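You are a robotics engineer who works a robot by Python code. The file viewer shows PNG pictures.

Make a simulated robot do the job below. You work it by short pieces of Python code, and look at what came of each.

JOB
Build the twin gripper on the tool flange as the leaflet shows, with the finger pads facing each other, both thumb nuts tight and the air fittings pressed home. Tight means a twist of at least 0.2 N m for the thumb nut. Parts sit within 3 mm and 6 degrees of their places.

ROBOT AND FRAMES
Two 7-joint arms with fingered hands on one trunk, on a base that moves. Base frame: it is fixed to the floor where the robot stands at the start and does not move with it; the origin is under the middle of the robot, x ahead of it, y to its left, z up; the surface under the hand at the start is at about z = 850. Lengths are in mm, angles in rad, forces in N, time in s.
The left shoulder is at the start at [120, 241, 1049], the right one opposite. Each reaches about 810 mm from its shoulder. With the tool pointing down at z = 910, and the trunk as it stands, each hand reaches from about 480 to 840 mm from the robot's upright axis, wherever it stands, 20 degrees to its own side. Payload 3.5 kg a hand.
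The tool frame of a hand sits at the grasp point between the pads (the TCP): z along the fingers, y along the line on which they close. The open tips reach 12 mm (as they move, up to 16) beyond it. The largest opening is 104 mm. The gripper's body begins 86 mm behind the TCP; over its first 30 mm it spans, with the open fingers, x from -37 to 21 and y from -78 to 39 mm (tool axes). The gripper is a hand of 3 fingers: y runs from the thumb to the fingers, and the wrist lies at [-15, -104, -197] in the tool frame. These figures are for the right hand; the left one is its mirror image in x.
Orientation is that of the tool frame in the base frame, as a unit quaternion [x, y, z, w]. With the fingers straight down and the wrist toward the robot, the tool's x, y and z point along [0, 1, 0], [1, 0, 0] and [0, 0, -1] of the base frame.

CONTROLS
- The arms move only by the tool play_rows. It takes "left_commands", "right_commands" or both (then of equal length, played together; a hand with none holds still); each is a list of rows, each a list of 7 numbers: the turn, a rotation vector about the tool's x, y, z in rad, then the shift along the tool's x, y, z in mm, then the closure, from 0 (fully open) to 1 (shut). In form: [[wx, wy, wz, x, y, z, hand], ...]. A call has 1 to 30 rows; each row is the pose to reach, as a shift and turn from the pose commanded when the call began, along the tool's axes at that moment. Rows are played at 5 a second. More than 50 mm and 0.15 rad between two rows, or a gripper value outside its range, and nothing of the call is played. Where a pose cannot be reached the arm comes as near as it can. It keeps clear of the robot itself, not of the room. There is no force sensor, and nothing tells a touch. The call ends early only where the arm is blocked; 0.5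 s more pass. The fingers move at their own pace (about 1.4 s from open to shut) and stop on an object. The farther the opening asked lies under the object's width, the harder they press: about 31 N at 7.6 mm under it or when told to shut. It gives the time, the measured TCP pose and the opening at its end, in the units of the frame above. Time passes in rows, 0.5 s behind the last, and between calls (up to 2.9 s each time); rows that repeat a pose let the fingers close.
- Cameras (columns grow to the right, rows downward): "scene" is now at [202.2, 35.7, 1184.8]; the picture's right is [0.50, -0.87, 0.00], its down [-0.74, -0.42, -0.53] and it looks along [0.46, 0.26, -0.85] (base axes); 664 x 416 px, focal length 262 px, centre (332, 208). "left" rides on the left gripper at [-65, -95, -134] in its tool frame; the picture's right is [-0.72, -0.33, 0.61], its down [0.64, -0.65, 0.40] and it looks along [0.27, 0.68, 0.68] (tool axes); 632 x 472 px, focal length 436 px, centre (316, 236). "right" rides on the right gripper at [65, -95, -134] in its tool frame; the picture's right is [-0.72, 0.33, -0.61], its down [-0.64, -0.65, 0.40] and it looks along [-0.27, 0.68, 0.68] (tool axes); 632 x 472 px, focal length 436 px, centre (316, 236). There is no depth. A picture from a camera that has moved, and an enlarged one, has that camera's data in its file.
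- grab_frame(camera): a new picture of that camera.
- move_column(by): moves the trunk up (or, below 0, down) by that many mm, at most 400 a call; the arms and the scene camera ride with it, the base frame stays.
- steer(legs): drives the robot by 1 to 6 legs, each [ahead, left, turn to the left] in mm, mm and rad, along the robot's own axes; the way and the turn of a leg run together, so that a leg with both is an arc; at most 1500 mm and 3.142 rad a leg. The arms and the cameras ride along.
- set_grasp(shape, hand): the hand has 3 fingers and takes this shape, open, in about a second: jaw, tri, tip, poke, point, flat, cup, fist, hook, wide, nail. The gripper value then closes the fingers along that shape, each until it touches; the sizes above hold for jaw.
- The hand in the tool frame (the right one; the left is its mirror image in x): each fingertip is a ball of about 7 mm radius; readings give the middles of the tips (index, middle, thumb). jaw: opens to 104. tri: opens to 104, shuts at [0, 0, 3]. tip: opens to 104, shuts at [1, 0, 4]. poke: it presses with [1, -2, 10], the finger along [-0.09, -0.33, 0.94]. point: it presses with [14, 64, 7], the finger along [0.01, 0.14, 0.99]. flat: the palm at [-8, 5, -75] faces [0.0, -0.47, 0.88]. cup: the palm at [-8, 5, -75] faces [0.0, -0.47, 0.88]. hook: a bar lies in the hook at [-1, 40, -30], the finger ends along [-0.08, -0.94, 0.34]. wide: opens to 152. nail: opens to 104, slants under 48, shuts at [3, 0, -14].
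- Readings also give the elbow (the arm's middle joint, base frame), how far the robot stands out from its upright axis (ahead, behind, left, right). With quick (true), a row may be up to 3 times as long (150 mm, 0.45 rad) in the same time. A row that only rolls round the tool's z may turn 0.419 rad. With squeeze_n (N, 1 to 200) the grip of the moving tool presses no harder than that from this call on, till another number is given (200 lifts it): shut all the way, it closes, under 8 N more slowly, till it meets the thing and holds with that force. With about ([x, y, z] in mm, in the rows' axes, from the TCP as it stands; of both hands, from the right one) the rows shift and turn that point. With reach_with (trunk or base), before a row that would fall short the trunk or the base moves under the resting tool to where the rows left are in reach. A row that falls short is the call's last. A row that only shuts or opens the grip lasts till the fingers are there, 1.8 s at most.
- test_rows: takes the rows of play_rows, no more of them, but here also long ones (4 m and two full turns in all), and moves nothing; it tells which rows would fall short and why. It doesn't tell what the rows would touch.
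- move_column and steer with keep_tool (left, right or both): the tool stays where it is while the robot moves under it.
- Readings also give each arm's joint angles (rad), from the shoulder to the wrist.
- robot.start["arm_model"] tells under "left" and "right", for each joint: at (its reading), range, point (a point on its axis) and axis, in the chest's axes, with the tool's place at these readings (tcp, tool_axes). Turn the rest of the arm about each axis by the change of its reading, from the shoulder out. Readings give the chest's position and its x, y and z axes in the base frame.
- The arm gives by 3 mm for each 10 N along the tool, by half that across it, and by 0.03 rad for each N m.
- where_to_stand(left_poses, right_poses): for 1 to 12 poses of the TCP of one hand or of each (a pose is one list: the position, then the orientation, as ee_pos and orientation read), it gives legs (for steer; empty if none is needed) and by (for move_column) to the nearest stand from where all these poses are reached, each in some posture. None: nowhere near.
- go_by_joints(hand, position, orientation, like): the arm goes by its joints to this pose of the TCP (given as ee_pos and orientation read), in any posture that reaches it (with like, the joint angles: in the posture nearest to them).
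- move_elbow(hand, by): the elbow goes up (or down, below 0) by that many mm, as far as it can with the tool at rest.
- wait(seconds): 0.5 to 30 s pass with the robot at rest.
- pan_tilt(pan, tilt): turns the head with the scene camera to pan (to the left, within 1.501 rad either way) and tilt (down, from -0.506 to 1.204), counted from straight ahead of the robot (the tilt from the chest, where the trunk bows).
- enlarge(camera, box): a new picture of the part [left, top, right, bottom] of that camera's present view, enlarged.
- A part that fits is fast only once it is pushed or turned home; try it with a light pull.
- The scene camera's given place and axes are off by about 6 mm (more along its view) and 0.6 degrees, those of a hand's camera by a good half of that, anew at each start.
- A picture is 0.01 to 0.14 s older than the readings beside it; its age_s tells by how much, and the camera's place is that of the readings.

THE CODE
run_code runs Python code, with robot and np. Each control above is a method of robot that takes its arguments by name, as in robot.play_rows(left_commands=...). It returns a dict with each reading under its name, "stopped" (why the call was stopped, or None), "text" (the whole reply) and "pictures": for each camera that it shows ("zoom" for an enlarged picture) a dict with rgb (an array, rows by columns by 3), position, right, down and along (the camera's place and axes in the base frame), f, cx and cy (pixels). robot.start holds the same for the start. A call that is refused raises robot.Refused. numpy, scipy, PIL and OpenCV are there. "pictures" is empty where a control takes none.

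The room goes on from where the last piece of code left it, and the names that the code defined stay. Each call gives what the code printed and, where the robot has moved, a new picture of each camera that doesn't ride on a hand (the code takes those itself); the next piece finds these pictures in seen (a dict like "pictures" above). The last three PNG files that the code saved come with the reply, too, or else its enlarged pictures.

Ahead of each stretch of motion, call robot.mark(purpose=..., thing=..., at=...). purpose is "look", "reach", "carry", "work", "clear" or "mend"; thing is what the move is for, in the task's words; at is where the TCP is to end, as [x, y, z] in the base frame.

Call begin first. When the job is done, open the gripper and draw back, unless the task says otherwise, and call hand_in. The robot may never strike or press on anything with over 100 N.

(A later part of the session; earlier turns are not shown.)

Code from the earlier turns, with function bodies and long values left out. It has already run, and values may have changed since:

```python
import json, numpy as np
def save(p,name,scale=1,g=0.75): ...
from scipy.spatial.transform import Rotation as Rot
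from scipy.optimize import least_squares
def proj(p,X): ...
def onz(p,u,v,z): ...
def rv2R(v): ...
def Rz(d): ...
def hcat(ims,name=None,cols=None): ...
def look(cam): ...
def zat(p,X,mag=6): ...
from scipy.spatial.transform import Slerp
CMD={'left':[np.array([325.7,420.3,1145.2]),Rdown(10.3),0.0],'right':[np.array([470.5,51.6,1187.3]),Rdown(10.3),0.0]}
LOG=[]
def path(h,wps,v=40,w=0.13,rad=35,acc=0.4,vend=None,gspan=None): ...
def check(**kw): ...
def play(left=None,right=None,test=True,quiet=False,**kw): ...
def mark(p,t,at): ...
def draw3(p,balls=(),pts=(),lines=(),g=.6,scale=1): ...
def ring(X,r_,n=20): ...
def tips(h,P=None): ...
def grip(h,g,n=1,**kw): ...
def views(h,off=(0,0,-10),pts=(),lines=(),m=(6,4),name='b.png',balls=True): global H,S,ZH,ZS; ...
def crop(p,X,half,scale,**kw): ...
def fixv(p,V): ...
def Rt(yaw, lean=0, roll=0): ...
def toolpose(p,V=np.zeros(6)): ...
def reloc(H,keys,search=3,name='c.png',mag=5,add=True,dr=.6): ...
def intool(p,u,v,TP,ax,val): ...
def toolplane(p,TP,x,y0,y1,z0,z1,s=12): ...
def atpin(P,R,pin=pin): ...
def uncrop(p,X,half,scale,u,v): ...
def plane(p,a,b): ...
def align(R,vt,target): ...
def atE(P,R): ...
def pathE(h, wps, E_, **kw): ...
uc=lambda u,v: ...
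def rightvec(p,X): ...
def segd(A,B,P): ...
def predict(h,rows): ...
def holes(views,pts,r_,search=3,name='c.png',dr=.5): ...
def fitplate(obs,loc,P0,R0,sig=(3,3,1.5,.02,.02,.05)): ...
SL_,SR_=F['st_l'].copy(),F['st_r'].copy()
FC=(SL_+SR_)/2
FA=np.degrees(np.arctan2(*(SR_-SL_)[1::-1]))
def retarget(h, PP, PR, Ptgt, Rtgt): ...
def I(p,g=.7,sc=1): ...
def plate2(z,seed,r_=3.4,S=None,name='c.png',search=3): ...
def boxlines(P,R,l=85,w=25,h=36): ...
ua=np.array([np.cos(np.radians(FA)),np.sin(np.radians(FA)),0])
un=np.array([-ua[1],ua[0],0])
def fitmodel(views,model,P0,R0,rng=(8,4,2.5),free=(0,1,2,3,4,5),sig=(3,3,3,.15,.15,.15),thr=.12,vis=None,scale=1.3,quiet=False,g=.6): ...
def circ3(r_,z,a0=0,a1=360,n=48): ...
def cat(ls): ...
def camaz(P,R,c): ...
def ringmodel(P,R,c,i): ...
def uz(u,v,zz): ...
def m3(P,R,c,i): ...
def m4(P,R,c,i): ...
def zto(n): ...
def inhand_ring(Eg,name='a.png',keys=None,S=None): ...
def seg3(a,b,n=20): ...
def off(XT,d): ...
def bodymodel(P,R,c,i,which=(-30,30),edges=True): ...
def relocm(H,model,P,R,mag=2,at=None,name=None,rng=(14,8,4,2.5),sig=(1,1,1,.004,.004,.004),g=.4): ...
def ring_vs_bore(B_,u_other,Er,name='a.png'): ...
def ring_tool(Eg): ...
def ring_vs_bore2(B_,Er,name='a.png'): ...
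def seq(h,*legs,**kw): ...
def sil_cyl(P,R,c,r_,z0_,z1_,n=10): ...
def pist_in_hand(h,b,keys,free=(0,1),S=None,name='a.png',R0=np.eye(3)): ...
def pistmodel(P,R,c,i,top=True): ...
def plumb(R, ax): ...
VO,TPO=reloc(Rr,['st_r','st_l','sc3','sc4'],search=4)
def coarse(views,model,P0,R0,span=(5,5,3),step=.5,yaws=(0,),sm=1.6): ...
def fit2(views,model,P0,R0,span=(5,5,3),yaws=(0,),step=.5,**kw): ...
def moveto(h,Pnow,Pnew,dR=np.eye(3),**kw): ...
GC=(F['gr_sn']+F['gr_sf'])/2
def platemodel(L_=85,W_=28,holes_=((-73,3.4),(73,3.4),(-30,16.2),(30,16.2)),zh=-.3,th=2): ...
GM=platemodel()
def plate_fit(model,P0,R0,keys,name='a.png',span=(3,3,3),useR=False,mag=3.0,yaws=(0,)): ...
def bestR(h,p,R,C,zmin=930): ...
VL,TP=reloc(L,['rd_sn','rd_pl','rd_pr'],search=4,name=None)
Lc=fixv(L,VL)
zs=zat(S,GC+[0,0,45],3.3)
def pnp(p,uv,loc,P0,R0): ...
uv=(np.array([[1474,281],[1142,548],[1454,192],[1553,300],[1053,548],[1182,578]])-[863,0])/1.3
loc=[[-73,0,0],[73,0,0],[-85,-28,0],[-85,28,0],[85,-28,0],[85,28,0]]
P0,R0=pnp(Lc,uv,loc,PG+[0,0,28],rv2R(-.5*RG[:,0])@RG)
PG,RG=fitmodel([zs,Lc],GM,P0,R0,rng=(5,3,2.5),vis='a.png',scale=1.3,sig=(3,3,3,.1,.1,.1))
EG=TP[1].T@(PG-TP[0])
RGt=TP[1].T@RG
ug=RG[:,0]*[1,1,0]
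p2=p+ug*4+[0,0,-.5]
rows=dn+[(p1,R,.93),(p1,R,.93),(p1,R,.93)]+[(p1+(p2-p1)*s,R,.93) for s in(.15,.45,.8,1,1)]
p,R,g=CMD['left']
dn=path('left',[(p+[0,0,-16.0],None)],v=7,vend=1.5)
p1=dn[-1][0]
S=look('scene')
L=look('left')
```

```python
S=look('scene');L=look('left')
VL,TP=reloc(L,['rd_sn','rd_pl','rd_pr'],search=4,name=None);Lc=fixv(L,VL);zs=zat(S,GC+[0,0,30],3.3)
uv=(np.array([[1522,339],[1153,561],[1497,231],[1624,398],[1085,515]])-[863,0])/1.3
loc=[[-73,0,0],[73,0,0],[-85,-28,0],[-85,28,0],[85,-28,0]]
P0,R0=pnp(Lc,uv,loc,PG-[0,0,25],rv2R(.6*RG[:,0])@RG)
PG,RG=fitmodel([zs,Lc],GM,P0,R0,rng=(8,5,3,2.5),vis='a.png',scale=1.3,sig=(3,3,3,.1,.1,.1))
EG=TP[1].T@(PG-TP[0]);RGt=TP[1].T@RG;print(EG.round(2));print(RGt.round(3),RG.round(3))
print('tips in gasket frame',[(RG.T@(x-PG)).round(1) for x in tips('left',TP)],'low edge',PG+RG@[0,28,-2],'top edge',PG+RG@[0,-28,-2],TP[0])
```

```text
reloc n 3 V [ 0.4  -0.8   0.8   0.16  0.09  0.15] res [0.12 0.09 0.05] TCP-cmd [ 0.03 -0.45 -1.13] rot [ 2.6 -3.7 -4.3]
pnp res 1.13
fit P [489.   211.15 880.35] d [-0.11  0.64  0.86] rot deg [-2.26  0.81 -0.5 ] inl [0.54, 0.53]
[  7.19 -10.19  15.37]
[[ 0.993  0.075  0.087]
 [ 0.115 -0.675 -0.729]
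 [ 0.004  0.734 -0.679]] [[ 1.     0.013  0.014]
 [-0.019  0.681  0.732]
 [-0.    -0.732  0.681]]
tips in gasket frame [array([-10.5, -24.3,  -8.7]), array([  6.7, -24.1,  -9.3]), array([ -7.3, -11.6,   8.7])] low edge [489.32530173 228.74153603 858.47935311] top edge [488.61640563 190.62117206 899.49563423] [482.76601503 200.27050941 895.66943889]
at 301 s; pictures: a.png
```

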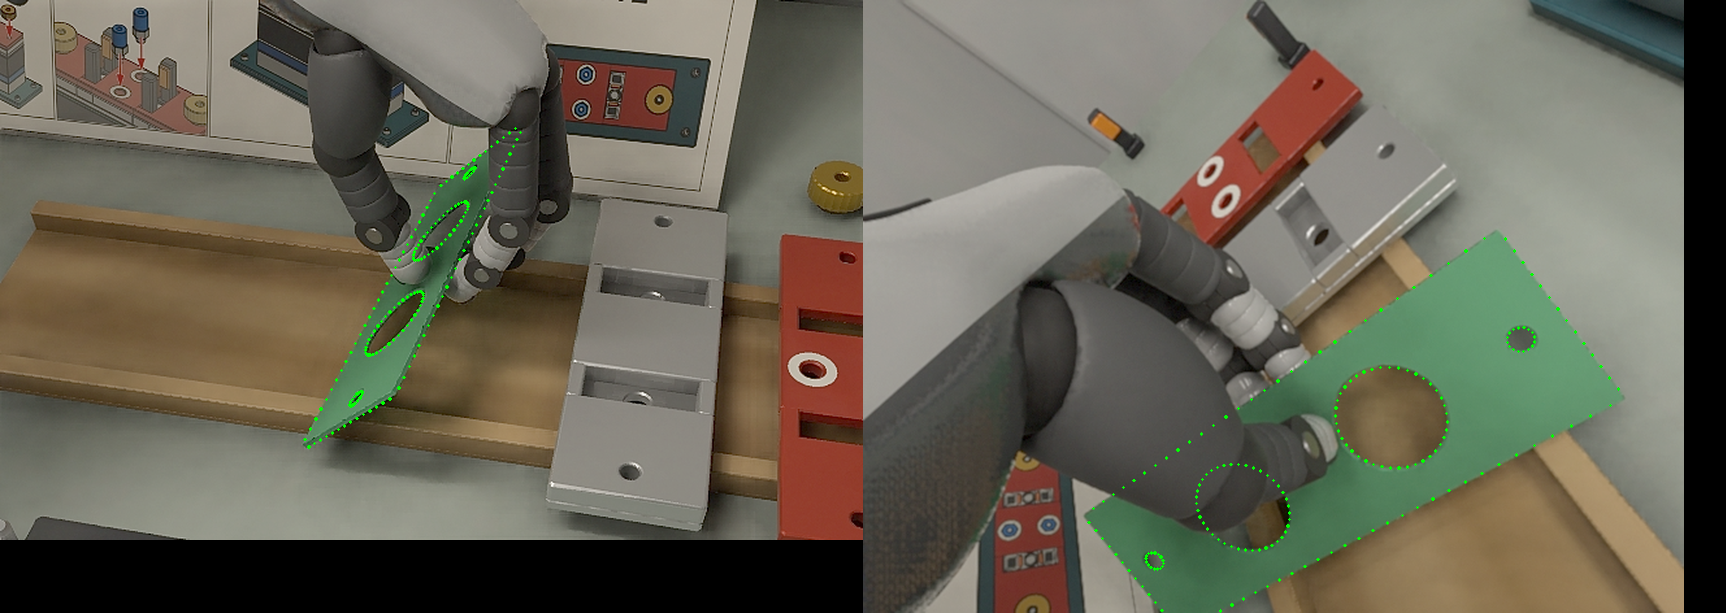

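```python
p,R,g=CMD['left']
play(left=[(p,R,1)]+[(p+[0,0,z_],R,1) for z_ in(2,5,8,11,14,18,22,26,30,33,34)],test=False,squeeze_n=8)
S=look('scene');L=look('left')
hcat([I(zat(S,GC+[0,0,45],3.3),.6,1.3),I(L,.6,1.3)],'a.png')
```

```text
t=303.6 n=12 left cmd [482.7 200.7 930.8] err [-1.  -0.1  0.7] rot [ 4. -4. -3.] gap 4.6 tips [[-4.9, 5.1, 3.3], [10.8, 7.0, 3.5], [0.6, -7.4, 2.3]] elbow [263.2, 466.2, 1080.0] q [1.983, 0.456, -1.473, 1.354, 2.082, -1.264, -0.773]
{"left joints allow a turn about the tool's z of": [1.047, -3.665]}
at 304 s; pictures: scene, a.png
```

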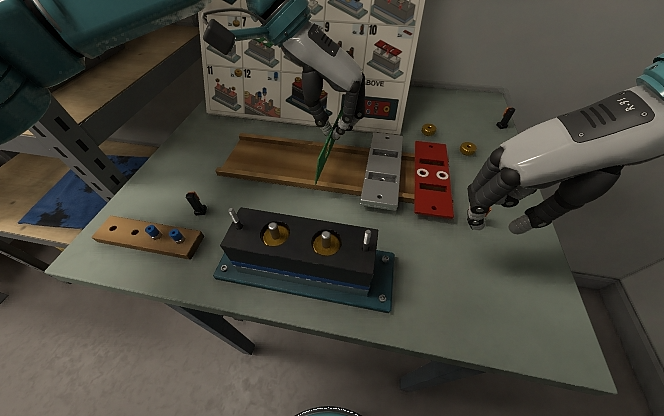

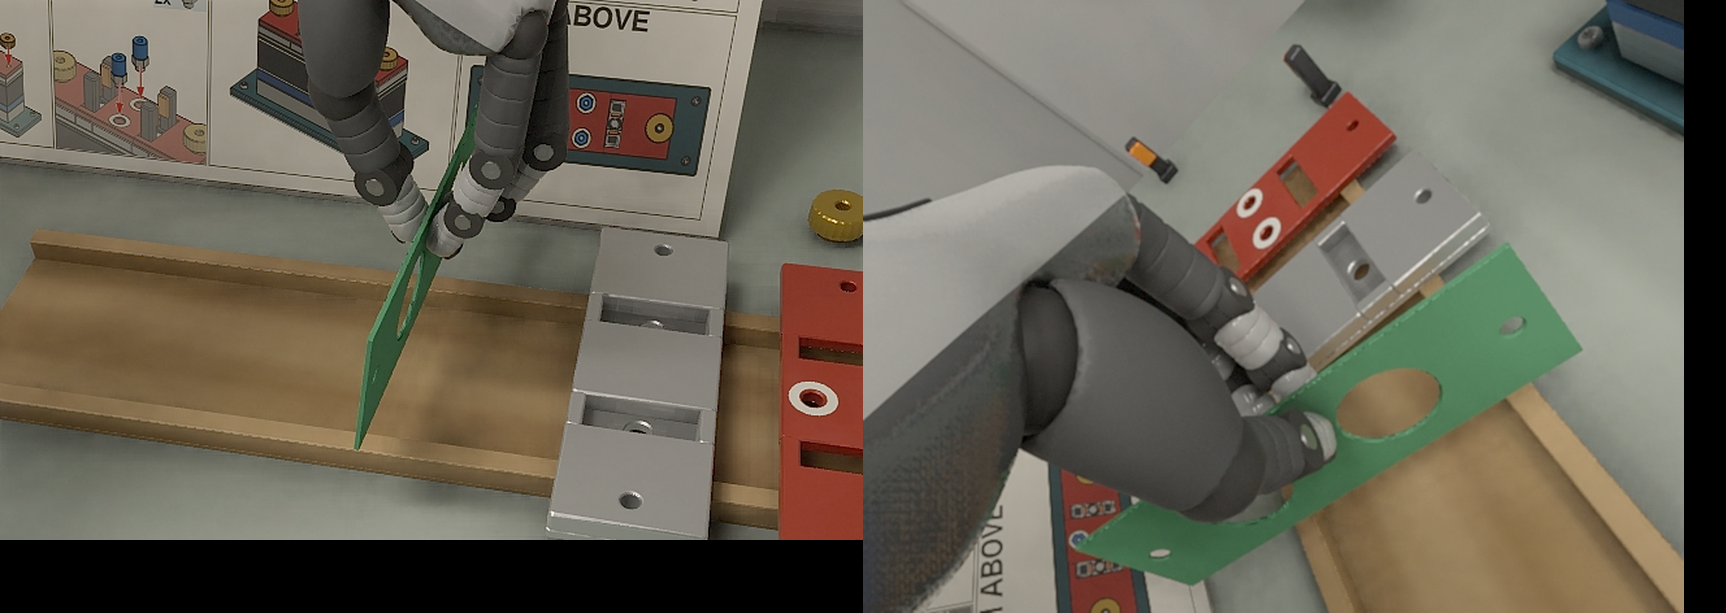

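```python
S=look('scene');L=look('left')
VL,TP=reloc(L,['rd_sn','rd_pl','rd_pr'],search=4,name=None);Lc=fixv(L,VL);zs=zat(S,GC+[0,0,45],3.3)
uv=(np.array([[1512,325],[1160,553],[1508,241],[1581,347],[1074,545],[1194,585]])-[863,0])/1.3
loc=[[-73,0,0],[73,0,0],[-85,-28,0],[-85,28,0],[85,-28,0],[85,28,0]]
P0,R0=pnp(Lc,uv,loc,PG+[0,-8,25],rv2R(-.55*RG[:,0])@RG)
PG,RG=fitmodel([zs,Lc],GM,P0,R0,rng=(5,3,2.5),vis='a.png',scale=1.3,sig=(3,3,3,.1,.1,.1))
EG=TP[1].T@(PG-TP[0]);RGt=TP[1].T@RG;print(EG.round(2));print(RGt.round(3))
print('tips in gasket frame',[(RG.T@(x-PG)).round(1) for x in tips('left',TP)])
Rgt=Rz(FA+180);Rtool=Rgt@RGt.T;print(Rtool.round(2))
p,R,g=CMD['left'];E0=p+R@EG
sl=Slerp([0,1],Rot.from_matrix([R,Rtool]));Rm=lambda s:sl(s).as_matrix()
rl=pathE('left',[(E0+[-10,0,60],Rm(.08)),([390,195,1015],Rm(.55)),(np.r_[FC[:2],1000]+[15,0,0],Rtool),(np.r_[FC[:2],972],Rtool)],EG,v=30,w=.11,rad=25,vend=4)
predict('left',rl);print(len(rl),check(left=rl))
cs=np.array([[a,b,0] for a in(-85,85) for b in(-28,28)])
for r_ in rl[::2]:
    W=r_[0]+(EG+cs@RGt.T)@r_[1].T;print(r_[0].round(0),W.min(0).round(0),W.max(0).round(0))
```

```text
reloc n 3 V [-0.37 -0.63  0.1   0.22 -0.16  0.14] res [0.08 0.03 0.07] TCP-cmd [-0.05 -0.76 -1.24] rot [ 3.5 -3.5 -3. ]
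pnp res 1.34
fit P [489.09 205.4  909.02] d [ 0.17  0.82 -0.56] rot deg [-0.56 -0.35  0.28] inl [0.28, 0.58]
[ 6.83 -4.72 20.58]
[[ 0.997  0.03   0.07 ]
 [ 0.074 -0.146 -0.986]
 [-0.019  0.989 -0.147]]
tips in gasket frame [array([-10.6, -18.9,  -8. ]), array([  5.2, -18.5,  -8.8]), array([ -6.1, -17.9,   4.9])]
[[-0.13  0.14 -0.98]
 [ 0.99  0.09 -0.12]
 [ 0.07 -0.99 -0.15]]
min clear post/leaflet/stud, elbow z [  56.  113.  107. 1087.] end q [ 2.23  0.2  -1.94  1.32  2.61 -1.88  1.05] elbow [ 282.  395. 1140.]
25 ['every row is in reach']
[481. 200. 942.] [402. 198. 894.] [572. 215. 950.]
[475. 198. 980.] [392. 187. 926.] [566. 225. 993.]
[ 459.  193. 1000.] [372. 170. 940.] [ 546.  237. 1021.]
[ 443.  189. 1009.] [354. 154. 946.] [ 524.  248. 1035.]
[ 427.  186. 1017.] [339. 139. 955.] [ 499.  258. 1046.]
[ 411.  183. 1023.] [326. 126. 965.] [ 473.  266. 1052.]
[ 394.  181. 1023.] [315. 115. 973.] [ 444.  272. 1051.]
[ 376.  179. 1017.] [305. 107. 978.] [ 412.  274. 1041.]
[ 358.  178. 1010.] [296. 101. 984.] [ 380.  273. 1028.]
[ 336.  177. 1002.] [285.  99. 991.] [ 345.  269. 1013.]
[320. 177. 991.] [263.  95. 991.] [334. 269. 994.]
[313. 178. 980.] [255.  94. 982.] [328. 269. 982.]
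[307. 178. 970.] [249.  94. 972.] [322. 269. 972.]
at 304 s; pictures: scene, a.png
```

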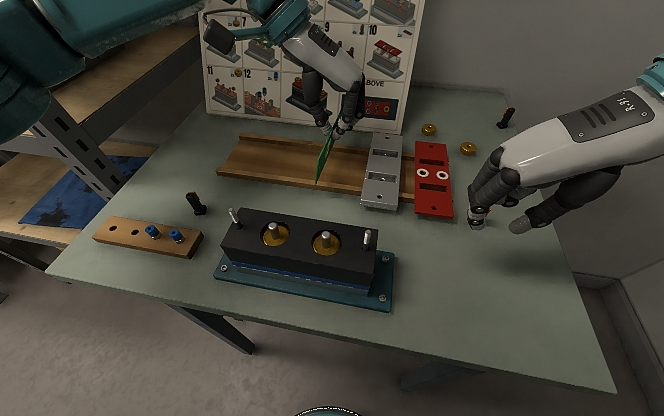

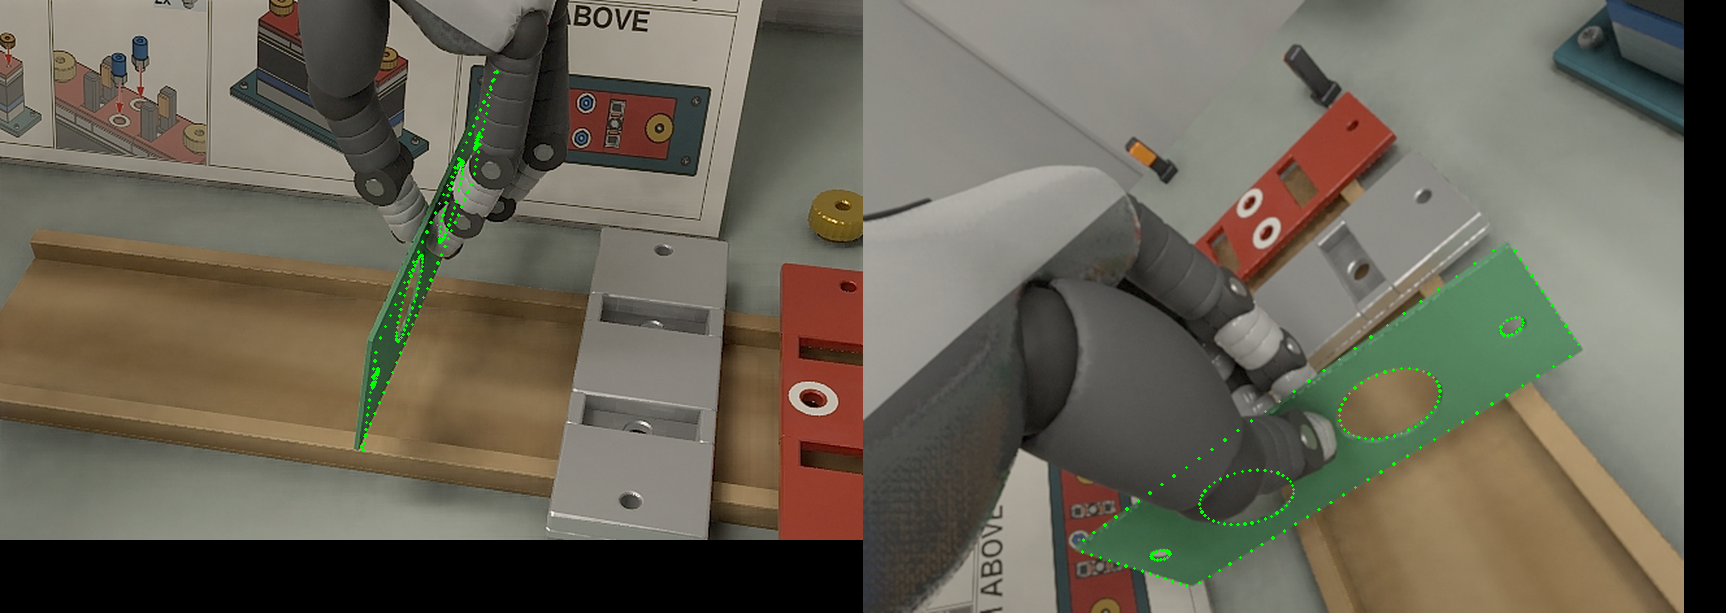

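```python
mark('carry','green gasket',rl[-1][0]-[0,0,22])
play(left=rl)
S=look('scene');L=look('left');Rr=look('right')
hcat([I(zat(S,np.r_[FC[:2],960],2.5),.6),I(L,.6),I(zat(Rr,np.r_[FC[:2],960],2),.6)],'a.png')
```

```text
t=309.1 n=25 left cmd [307.4 177.6 969.9] err [-0.5  0.   0.8] rot [ 1.  0. -2.] gap 2.5 tips [[-6.2, 5.4, 3.3], [10.8, 5.7, 2.8], [0.6, -7.4, 2.3]] elbow [279.3, 394.8, 1144.5] q [2.264, 0.192, -1.96, 1.326, 2.641, -1.88, 1.033]
{"left joints allow a turn about the tool's z of": [2.618, -0.524]}
at 309 s; pictures: scene, a.png
```

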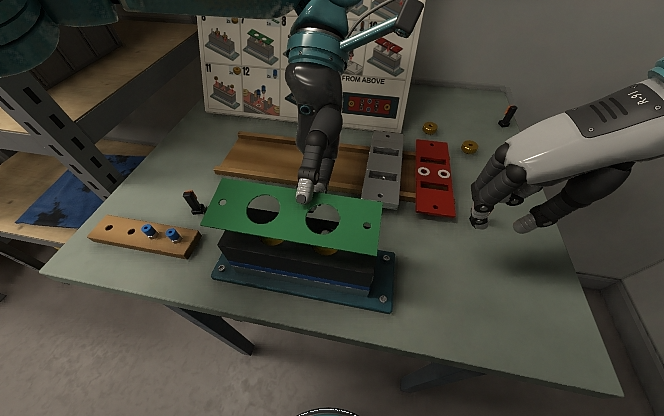

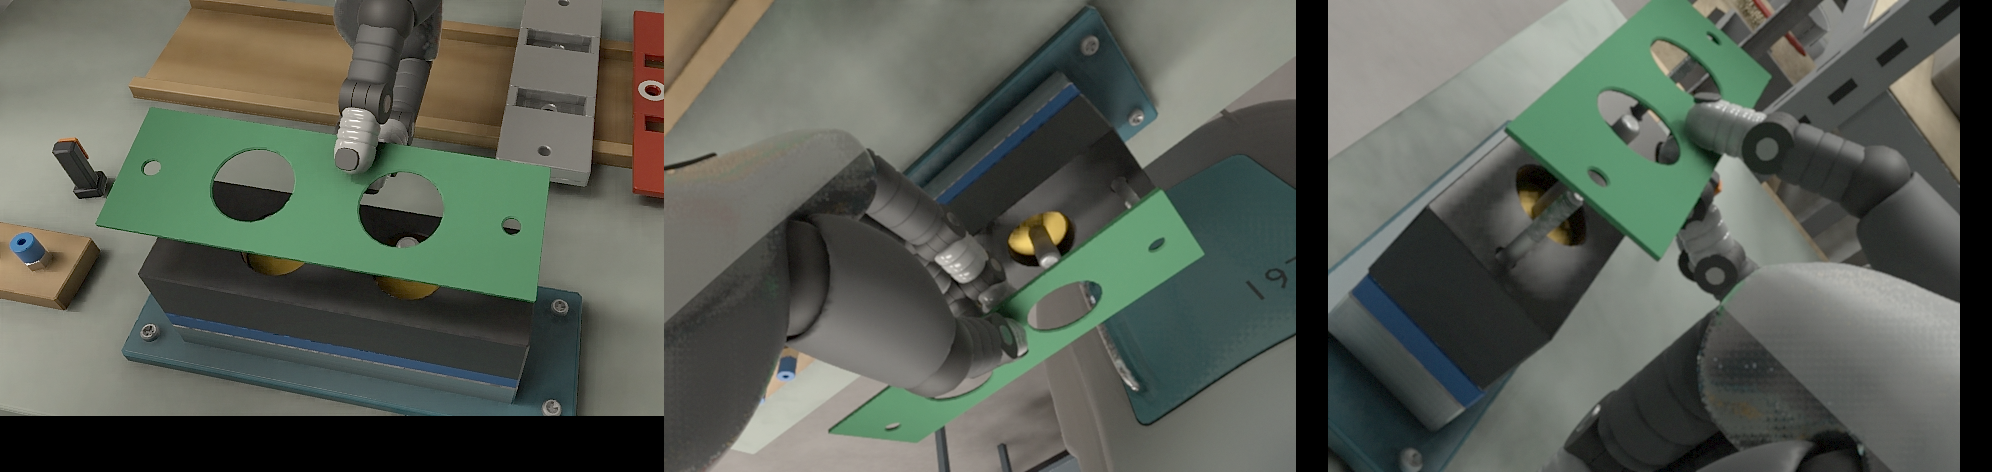

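```python
def side_cam(name=None):
    global VO
    Rr=look('right');VO,_=reloc(Rr,['st_r','st_l','sc3','sc4'],search=4,name=name);return Rr
def stud_err(P,R):
    a=P+R@[73,0,0];b=P+R@[-73,0,0]
    if a[1]<b[1]: a,b=b,a
    print('holes-studs L',(a-SL_).round(2),'R',(b-SR_).round(2),'normal',R[:,2].round(3))
S=look('scene');Rr=side_cam('c.png');L=look('left');VL,TP=reloc(L,['sc3','sc4'],search=4,name=None)
P0=np.r_[FC[:2],972.]
vs=[zat(S,P0,3),fixv(zat(Rr,P0+[0,-15,0],2.6),VO)]
P0,R0=pnp(vs[0],proj(vs[0],np.array([onz(zat(S,np.r_[FC[:2],960],2.5),u,v,972) for u,v in((151,167),(511,226),(97,225),(533,299),(549,168),(152,108))])),[[73,0,0],[-73,0,0],[85,28,0],[-85,28,0],[-85,-28,0],[85,-28,0]],P0,Rgt)
PG,RG=fit2(vs,GM,P0,R0,span=(2,2,2),vis='a.png',scale=1.3,rng=(8,5,3,2.5),sig=(3,3,3,.1,.1,.1));stud_err(PG,RG)
```

```text
reloc n 2 V [-1.48 -1.88  0.52  0.38 -0.31  0.01] res [0.16 0.1 ] TCP-cmd [-1.92  0.95 -0.56] rot [ 2.7 -1.2 -3.7]
reloc n 1 V [-1.15  1.14  0.7  -0.27 -0.24 -0.04] res [0.03] TCP-cmd [-0.24  2.22 -0.8 ] rot [-2.   1.8 -2.3]
pnp res 2.05
fit P [285.82 183.72 966.8 ] d [ 0.06  0.07 -0.23] rot deg [ 0.07 -0.4  -0.19] inl [0.74, 0.7]
holes-studs L [-0.15  2.2   9.3 ] R [0.43 2.33 6.64] normal [-0.16  -0.035  0.987]
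at 309 s; pictures: c.png, a.png
```

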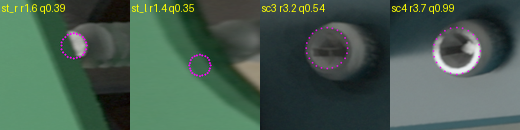

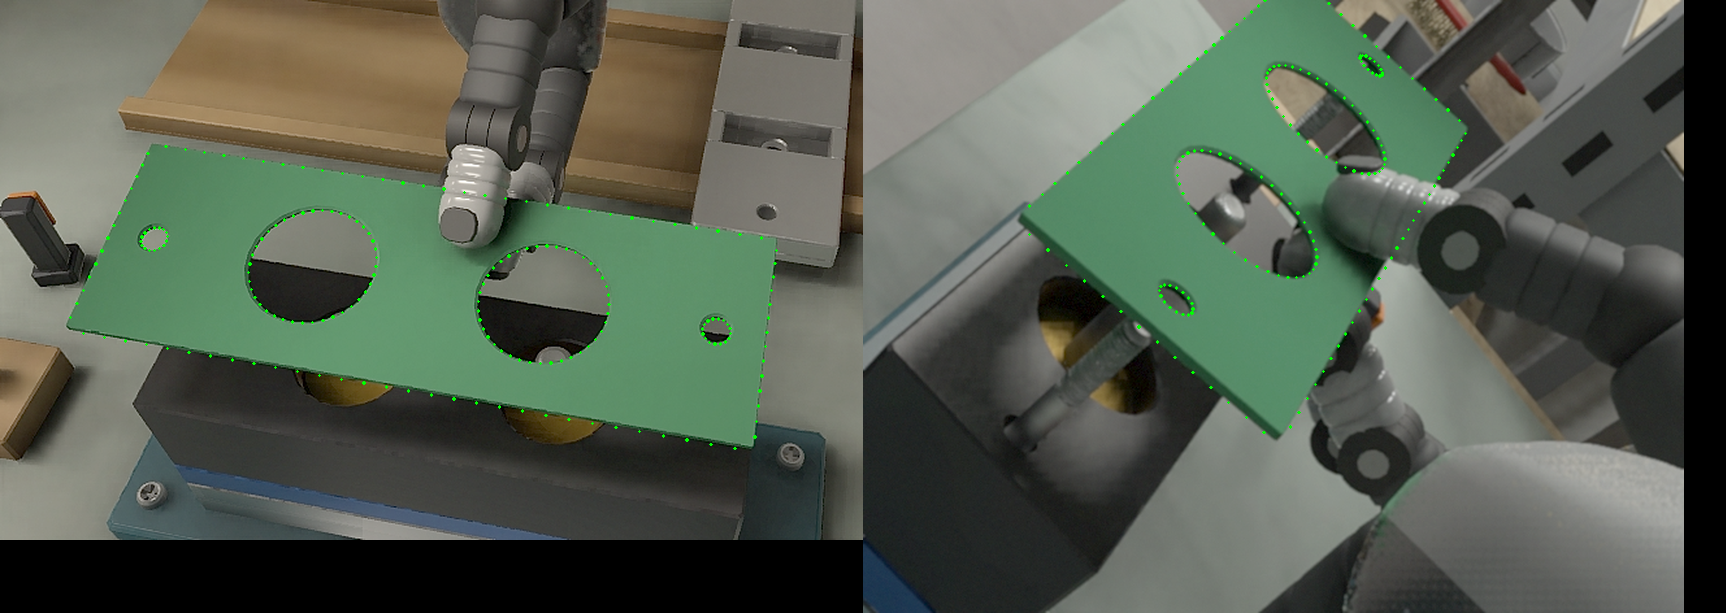

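```python
GM=platemodel(W_=27.6,L_=84.8,holes_=((-73,3.5),(73,3.5),(-30,16.3),(30,16.3)))
PG,RG=fitmodel(vs,GM,PG,RG,rng=(4,3,2.5));stud_err(PG,RG)
Rw=rv2R(np.radians(5)*np.array([np.cos(np.radians(FA)),np.sin(np.radians(FA)),0]))@Rgt;print(Rw[:,2])
rows=moveto('left',PG,np.r_[FC[:2],962.6],Rw@RG.T,v=3,w=.025)
play(left=rows)
def meas_g(P0,R0,model,name='a.png',span=(2,2,2),side=True):
    S=look('scene');Rr=side_cam() if side else look('right')
    vs=[zat(S,P0,3),fixv(zat(Rr,P0+[0,-15,0],2.6),VO)]
    P,R=fit2(vs,model,P0,R0,span=span,vis=name,scale=1.3,rng=(8,5,3,2.5),sig=(3,3,3,.1,.1,.1));stud_err(P,R);return P,R
PG,RG=meas_g(np.r_[FC[:2],962.6],Rw,GM)
```

```text
fit P [285.77 183.63 966.96] d [-0.05 -0.09  0.16] rot deg [-0.    0.45  0.16] inl [0.7, 0.56]
holes-studs L [-0.39  2.09  9.51] R [0.57 2.26 6.74] normal [-0.152 -0.036  0.988]
[-0.08670916 -0.00881162  0.9961947 ]
t=310.4 n=5 left cmd [307.5 175.3 964.3] err [ 0.  -0.7 -1. ] rot [-1. -2.  1.] gap 0.1 tips [[-5.9, 4.3, 4.0], [11.1, 4.9, 3.8], [-0.4, -7.8, 2.1]] elbow [285.9, 390.8, 1129.1] q [2.215, 0.18, -1.958, 1.292, 2.662, -1.901, 1.019]
{"left joints allow a turn about the tool's z of": [2.618, -0.349]}
reloc n 3 V [-1.66 -1.29  3.08  0.52 -0.36  0.34] res [0.99 0.31 0.33] TCP-cmd [-1.21  2.37 -2.8 ] rot [ 2.5 -0.3 -3.9]
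fit P [286.05 181.29 960.94] d [-0.13 -0.66  0.34] rot deg [0.03 1.18 0.31] inl [0.56, 0.64]
holes-studs L [-0.03 -0.22  2.28] R [ 0.76 -0.1   1.94] normal [-0.066 -0.01   0.998]
at 310 s; pictures: scene, a.png
```

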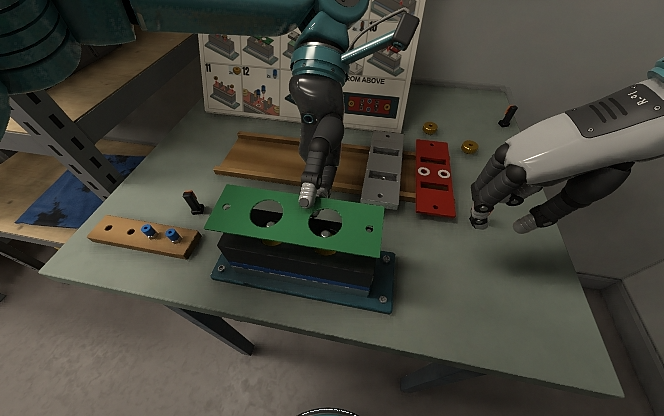

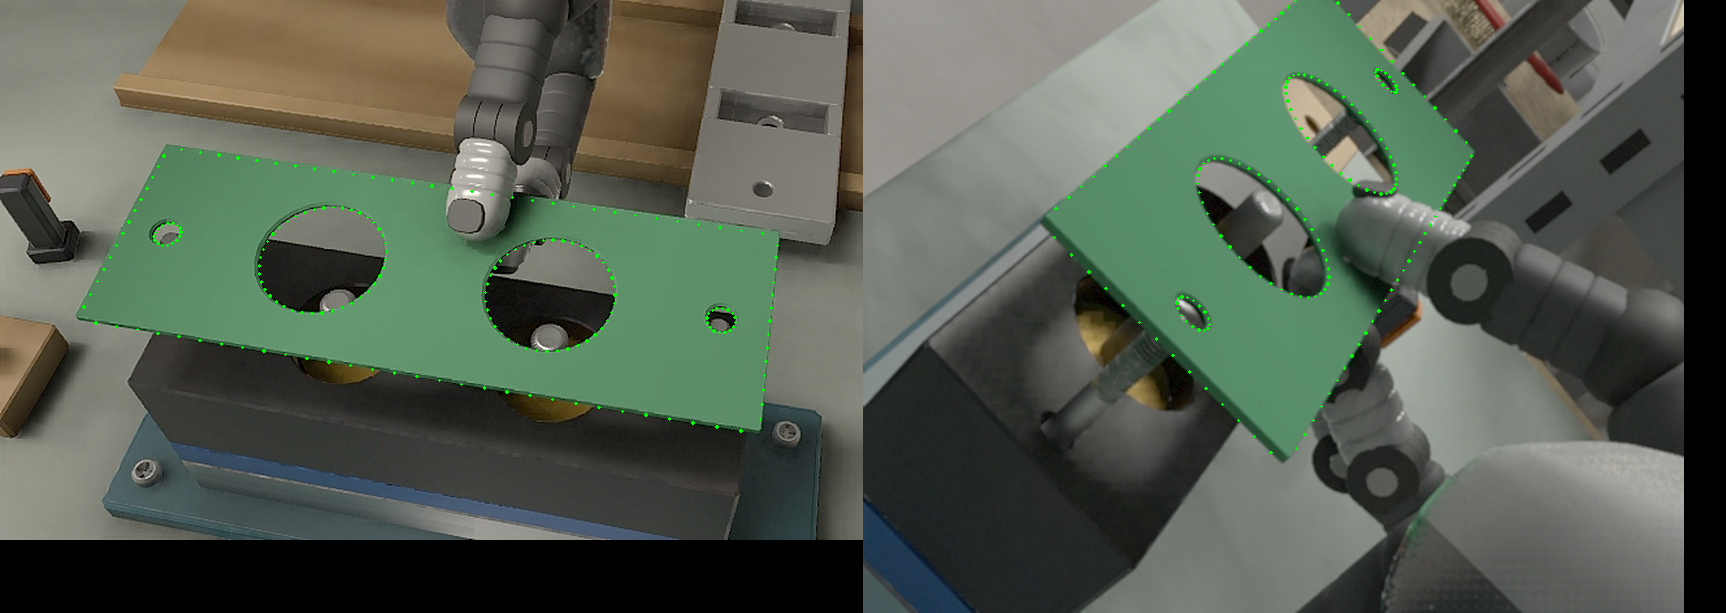

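```python
p,R,g=CMD['left']
play(left=path('left',[(p+[-.3,0,-1],None),(p+[-.3,0,-9],None)],v=2.5,rad=.4))
PG,RG=meas_g(PG-[0,0,9],RG,GM,span=(2,2,4))
L=look('left');save(zat(L,np.r_[FC[:2],940]+[20,0,0],2),'b.png',1.3,.5)
```

```text
t=311.8 n=6 left cmd [307.2 175.3 955.3] err [-1.2  0.9  0.6] rot [-0. -3.  0.] gap 0.1 tips [[-5.9, 4.3, 4.0], [11.1, 4.9, 3.8], [-0.4, -7.8, 2.1]] elbow [287.5, 394.5, 1125.4] q [2.201, 0.183, -1.962, 1.3, 2.648, -1.887, 1.016]
{"left joints allow a turn about the tool's z of": [2.618, -0.349]}
reloc n 3 V [-1.09 -1.31 -0.12  0.62 -0.38 -0.85] res [0.02 0.11 0.07] TCP-cmd [-1.31  0.36 -0.25] rot [ 2.4 -1.2 -3. ]
fit P [285.15 181.49 954.62] d [ 0.1  -0.3   0.69] rot deg [ 1.86 -0.33 -0.53] inl [0.76, 0.68]
holes-studs L [-0.27  0.   -1.72] R [-0.8   0.08 -6.69] normal [-0.072 -0.042  0.997]
at 312 s; pictures: scene, a.png, b.png
```

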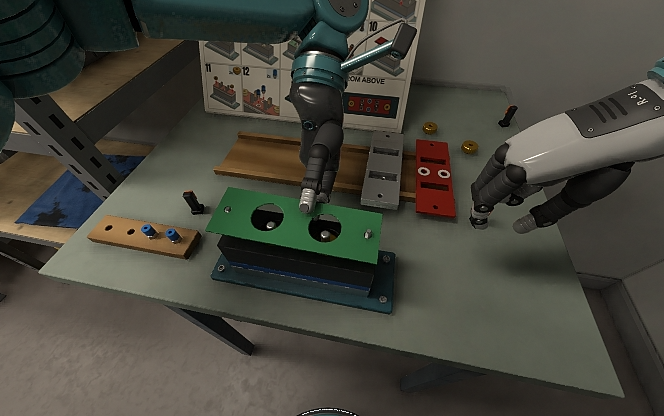

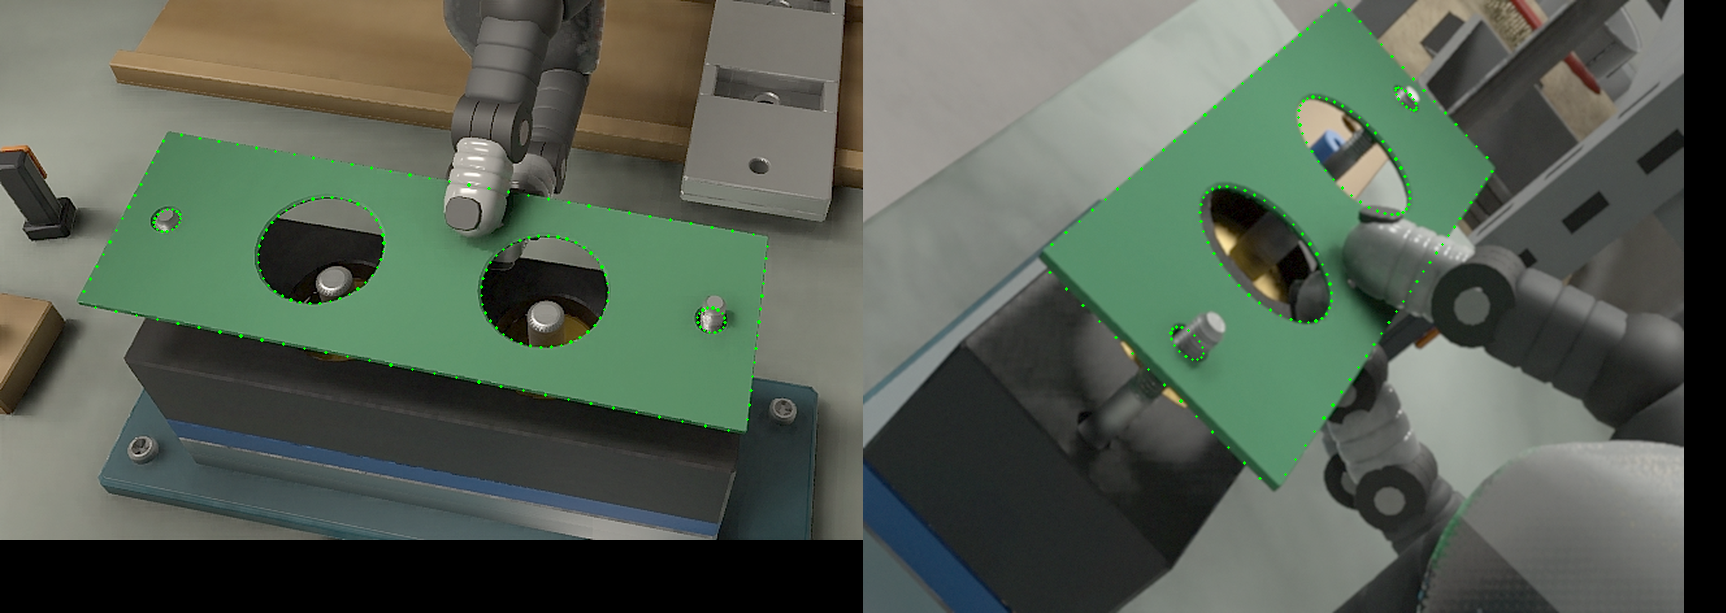

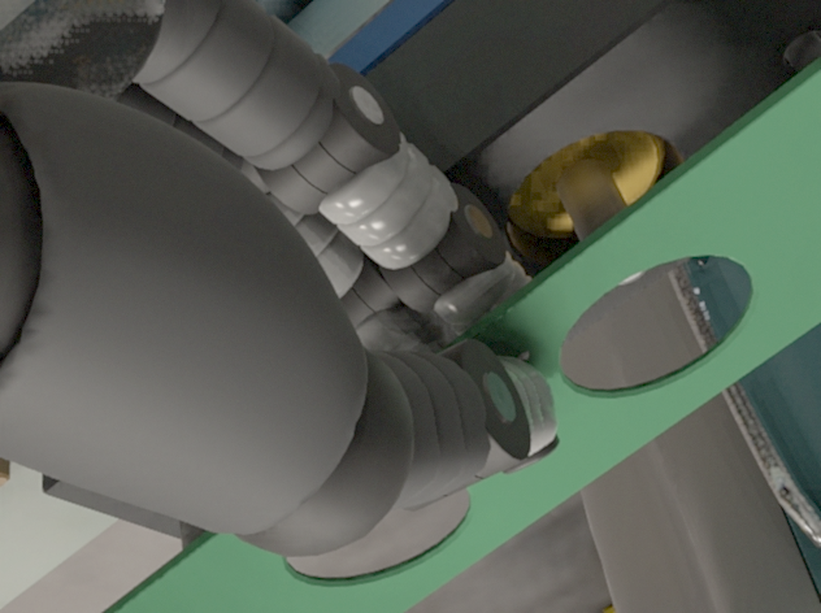

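```python
play(left=moveto('left',PG,PG+[.4,0,-3.2],rv2R(np.radians(-1.8)*un),v=1.5,w=.012))
PG,RG=meas_g(PG-[0,0,3],rv2R(np.radians(-1.8)*un)@RG,GM,span=(2,2,4))
L=look('left');save(zat(L,np.r_[FC[:2],940]+[20,0,0],2),'b.png',1.3,.5)
```

```text
t=313.0 n=5 left cmd [307.6 175.4 952.3] err [ 1.2 -0.1  1.3] rot [ 5. -3.  5.] gap 0.1 tips [[-5.9, 4.3, 4.0], [10.0, 2.7, 2.2], [-0.2, -9.3, 2.4]] elbow [289.4, 395.3, 1118.3] q [2.189, 0.192, -1.953, 1.3, 2.642, -1.876, 0.998]
{"left joints allow a turn about the tool's z of": [2.443, -0.524]}
reloc n 3 V [-1.08 -1.42 -0.06  0.3  -0.15 -0.3 ] res [0.06 0.06 0.08] TCP-cmd [-1.43  0.35 -0.34] rot [ 2.6 -0.9 -3.7]
fit P [286.2  181.81 951.77] d [ 0.04 -0.68  1.64] rot deg [ 2.8  -0.59 -0.66] inl [0.3, 0.32]
holes-studs L [ 1.59  0.34 -3.39] R [ -0.57   0.37 -10.73] normal [-0.086 -0.058  0.995]
at 313 s; pictures: scene, a.png, b.png
```

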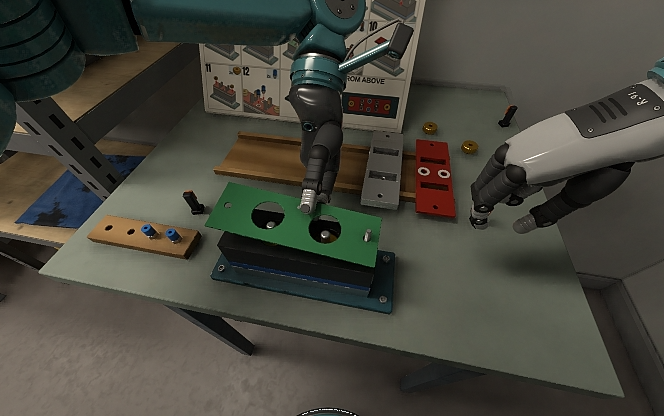

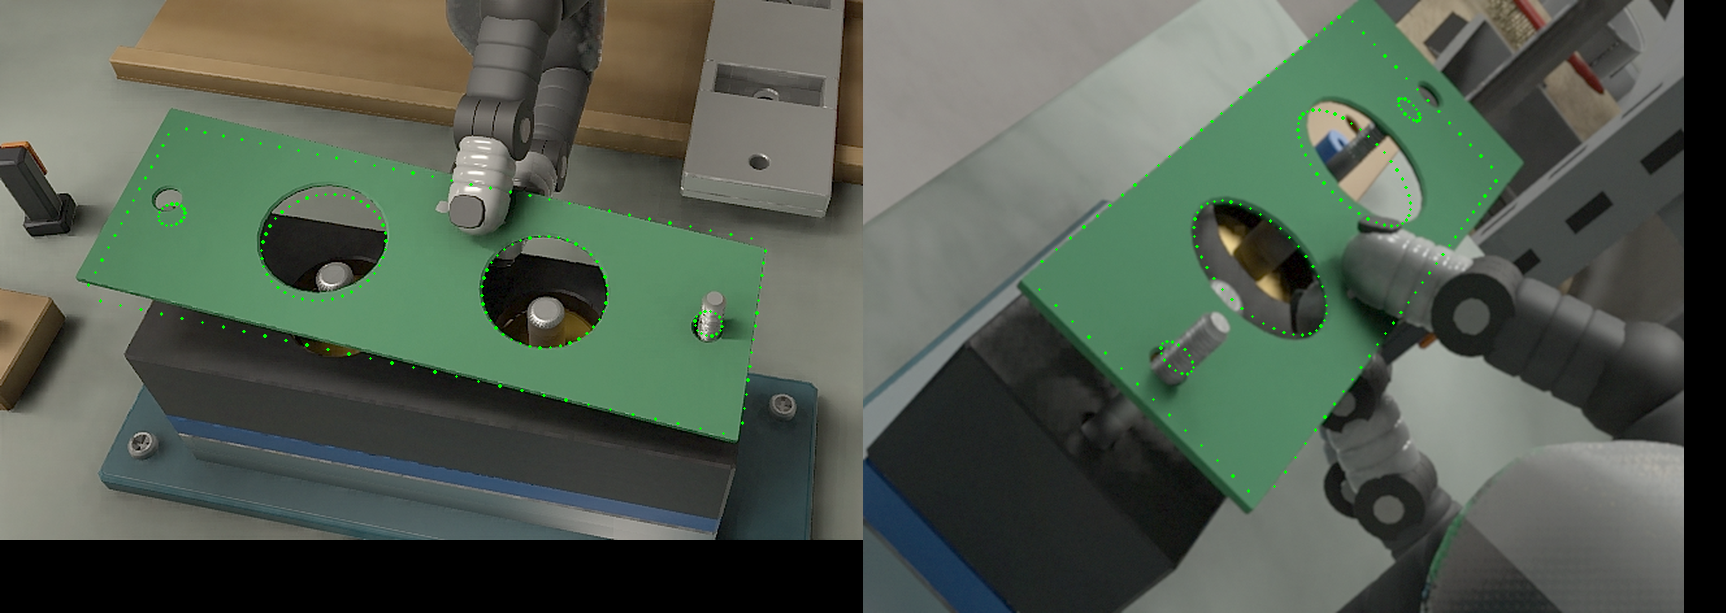

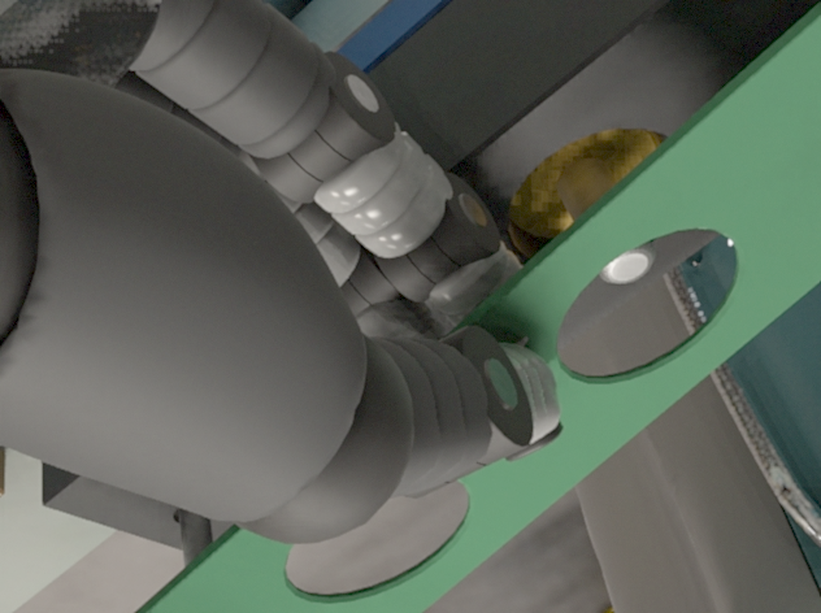

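```python
S=look('scene');Rr=side_cam();P0=np.r_[FC[:2],952.]
vs=[zat(S,PG,3),fixv(zat(Rr,PG+[0,-15,0],2.6),VO)]
R0=rv2R(np.radians(3.2)*un)@Rz(-1.5)@RG
PG,RG=fit2(vs,GM,PG+[1,0,1.5],R0,span=(3,2,3),yaws=(-1.5,-.7,0,.7,1.5),vis='a.png',scale=1.3,rng=(8,5,3,2.5),sig=(3,3,3,.1,.1,.1));stud_err(PG,RG)
print(LOG[-3:][0][2],LOG[-2][2],CMD['left'][0])
```

```text
reloc n 3 V [-1.08 -1.42 -0.06  0.3  -0.16 -0.28] res [0.06 0.07 0.08] TCP-cmd [-1.44  0.34 -0.34] rot [ 2.6 -0.9 -3.7]
fit P [286.59 181.46 953.33] d [-0.11 -0.35  0.06] rot deg [ 0.38 -0.03  0.52] inl [0.76, 0.65]
holes-studs L [ 2.37 -0.35  2.71] R [ -0.56   0.36 -13.71] normal [-0.08  -0.119  0.99 ]
[307.45258479 175.32776381 964.27191782] [307.15258479 175.32776381 955.27191782] [307.55010991 175.35211739 952.33415681]
at 313 s; pictures: a.png
```

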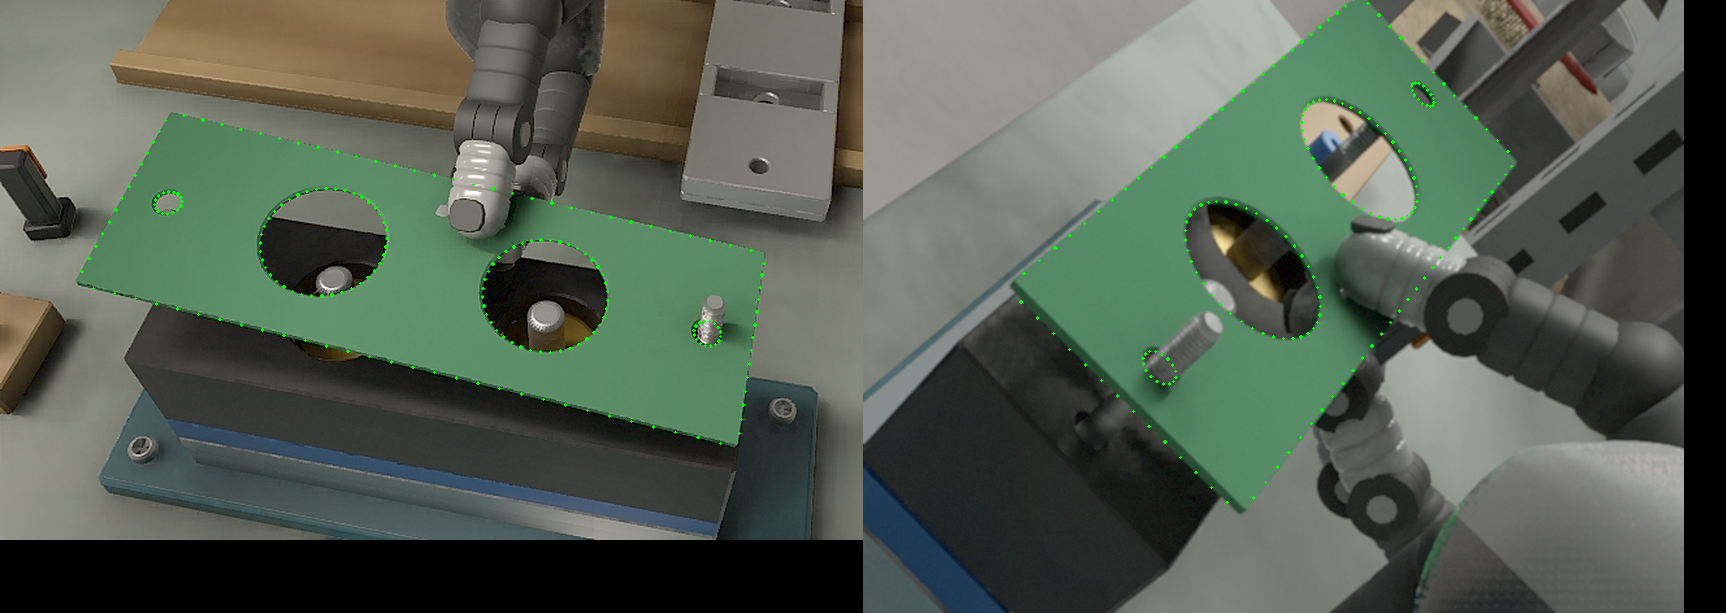

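```python
p,R,g=CMD['left'];piv=np.r_[SR_[:2],946.]
R1_=Rz(.65);p1=piv+R1_@(p-piv);R1w=R1_@R
c=np.r_[FC[:2],953.5];Rr7=rv2R(np.radians(7)*ua)   # near edge down, far side up
print(Rr7@np.array([20.,0,0]))
p2=c+Rr7@(p1-c)+[0,0,1.2];R2w=Rr7@R1w
play(left=[(p1,R1w,1)]+[(p1+(p2-p1)*s,Slerp([0,1],Rot.from_matrix([R1w,R2w]))(s).as_matrix(),1) for s in(.15,.35,.6,.85,1)])
S=look('scene');Rr=side_cam()
hcat([I(zat(S,PG,3),.6,1.3),I(zat(Rr,PG+[0,-15,0],2.6),.6,1.3)],'a.png')
```

```text
[ 1.98524468e+01 -1.49947474e-02  2.42489786e+00]
t=314.4 n=6 left cmd [306.8 175.5 956. ] err [-0.4  0.7  0.1] rot [ 1.  2. -5.] gap 0.1 tips [[-6.3, 4.8, 4.0], [11.2, 4.3, 4.3], [0.2, -8.7, 3.1]] elbow [278.9, 403.3, 1136.2] q [2.244, 0.229, -1.934, 1.386, 2.59, -1.799, 1.025]
{"left joints allow a turn about the tool's z of": [2.443, -0.698]}
reloc n 4 V [-1.05 -1.32 -0.08  0.69 -0.37 -1.1 ] res [0.01 0.13 0.07 0.08] TCP-cmd [-1.29  0.43 -0.23] rot [ 2.6 -1.3 -2.8]
at 314 s; pictures: scene, a.png
```

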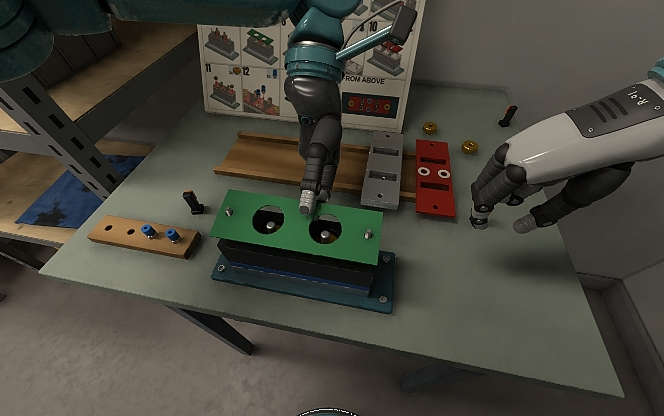

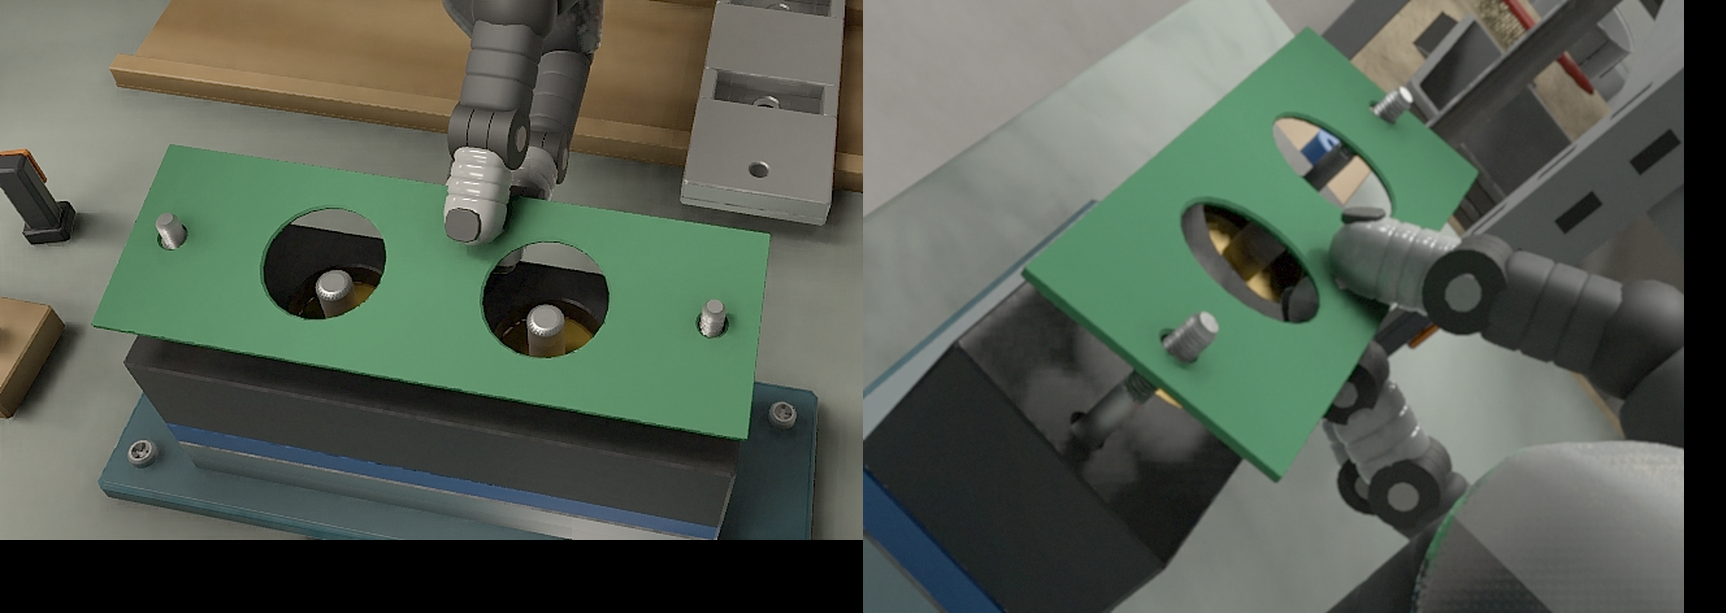

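```python
p,R,g=CMD['left']
mark('clear','green gasket',p+un*35+[0,0,3])
rows=[(p+[0,0,1],R,.87),(p+[0,0,2.5]+un*1,R,.85)]+[(p+[0,0,2.5]+un*d,R,.85) for d in(4,9,15,22,29,34)]
play(left=rows)
S=look('scene');Rr=side_cam()
Pn=np.r_[FC[:2],927.8]
hcat([draw3(zat(S,Pn,3),pts=list(Pn+GM(Pn,Rgt,S['position'],0)[0]@Rgt.T),scale=1.3),draw3(fixv(zat(Rr,Pn+[0,-15,0],2.6),VO),pts=list(Pn+GM(Pn,Rgt,Rr['position'],0)[0]@Rgt.T),scale=1.3)],'a.png')
```

```text
t=316.4 n=8 left cmd [340.6 178.9 958.5] err [-0.5  1.1 -0.6] rot [-0.  5. -6.] gap 13.8 tips [[-5.5, 15.3, 3.6], [10.0, 14.5, 4.7], [-0.7, -16.5, 2.8]] elbow [289.9, 380.6, 1127.7] q [2.225, 0.152, -1.957, 1.178, 2.581, -1.897, 0.932]
{"left joints allow a turn about the tool's z of": [2.269, -0.349]}
reloc n 4 V [-1.09 -1.37 -0.02  0.69 -0.32 -1.01] res [0.02 0.12 0.08 0.08] TCP-cmd [-1.26  0.47 -0.29] rot [ 2.4 -1.3 -2.8]
at 316 s; pictures: scene, a.png
```

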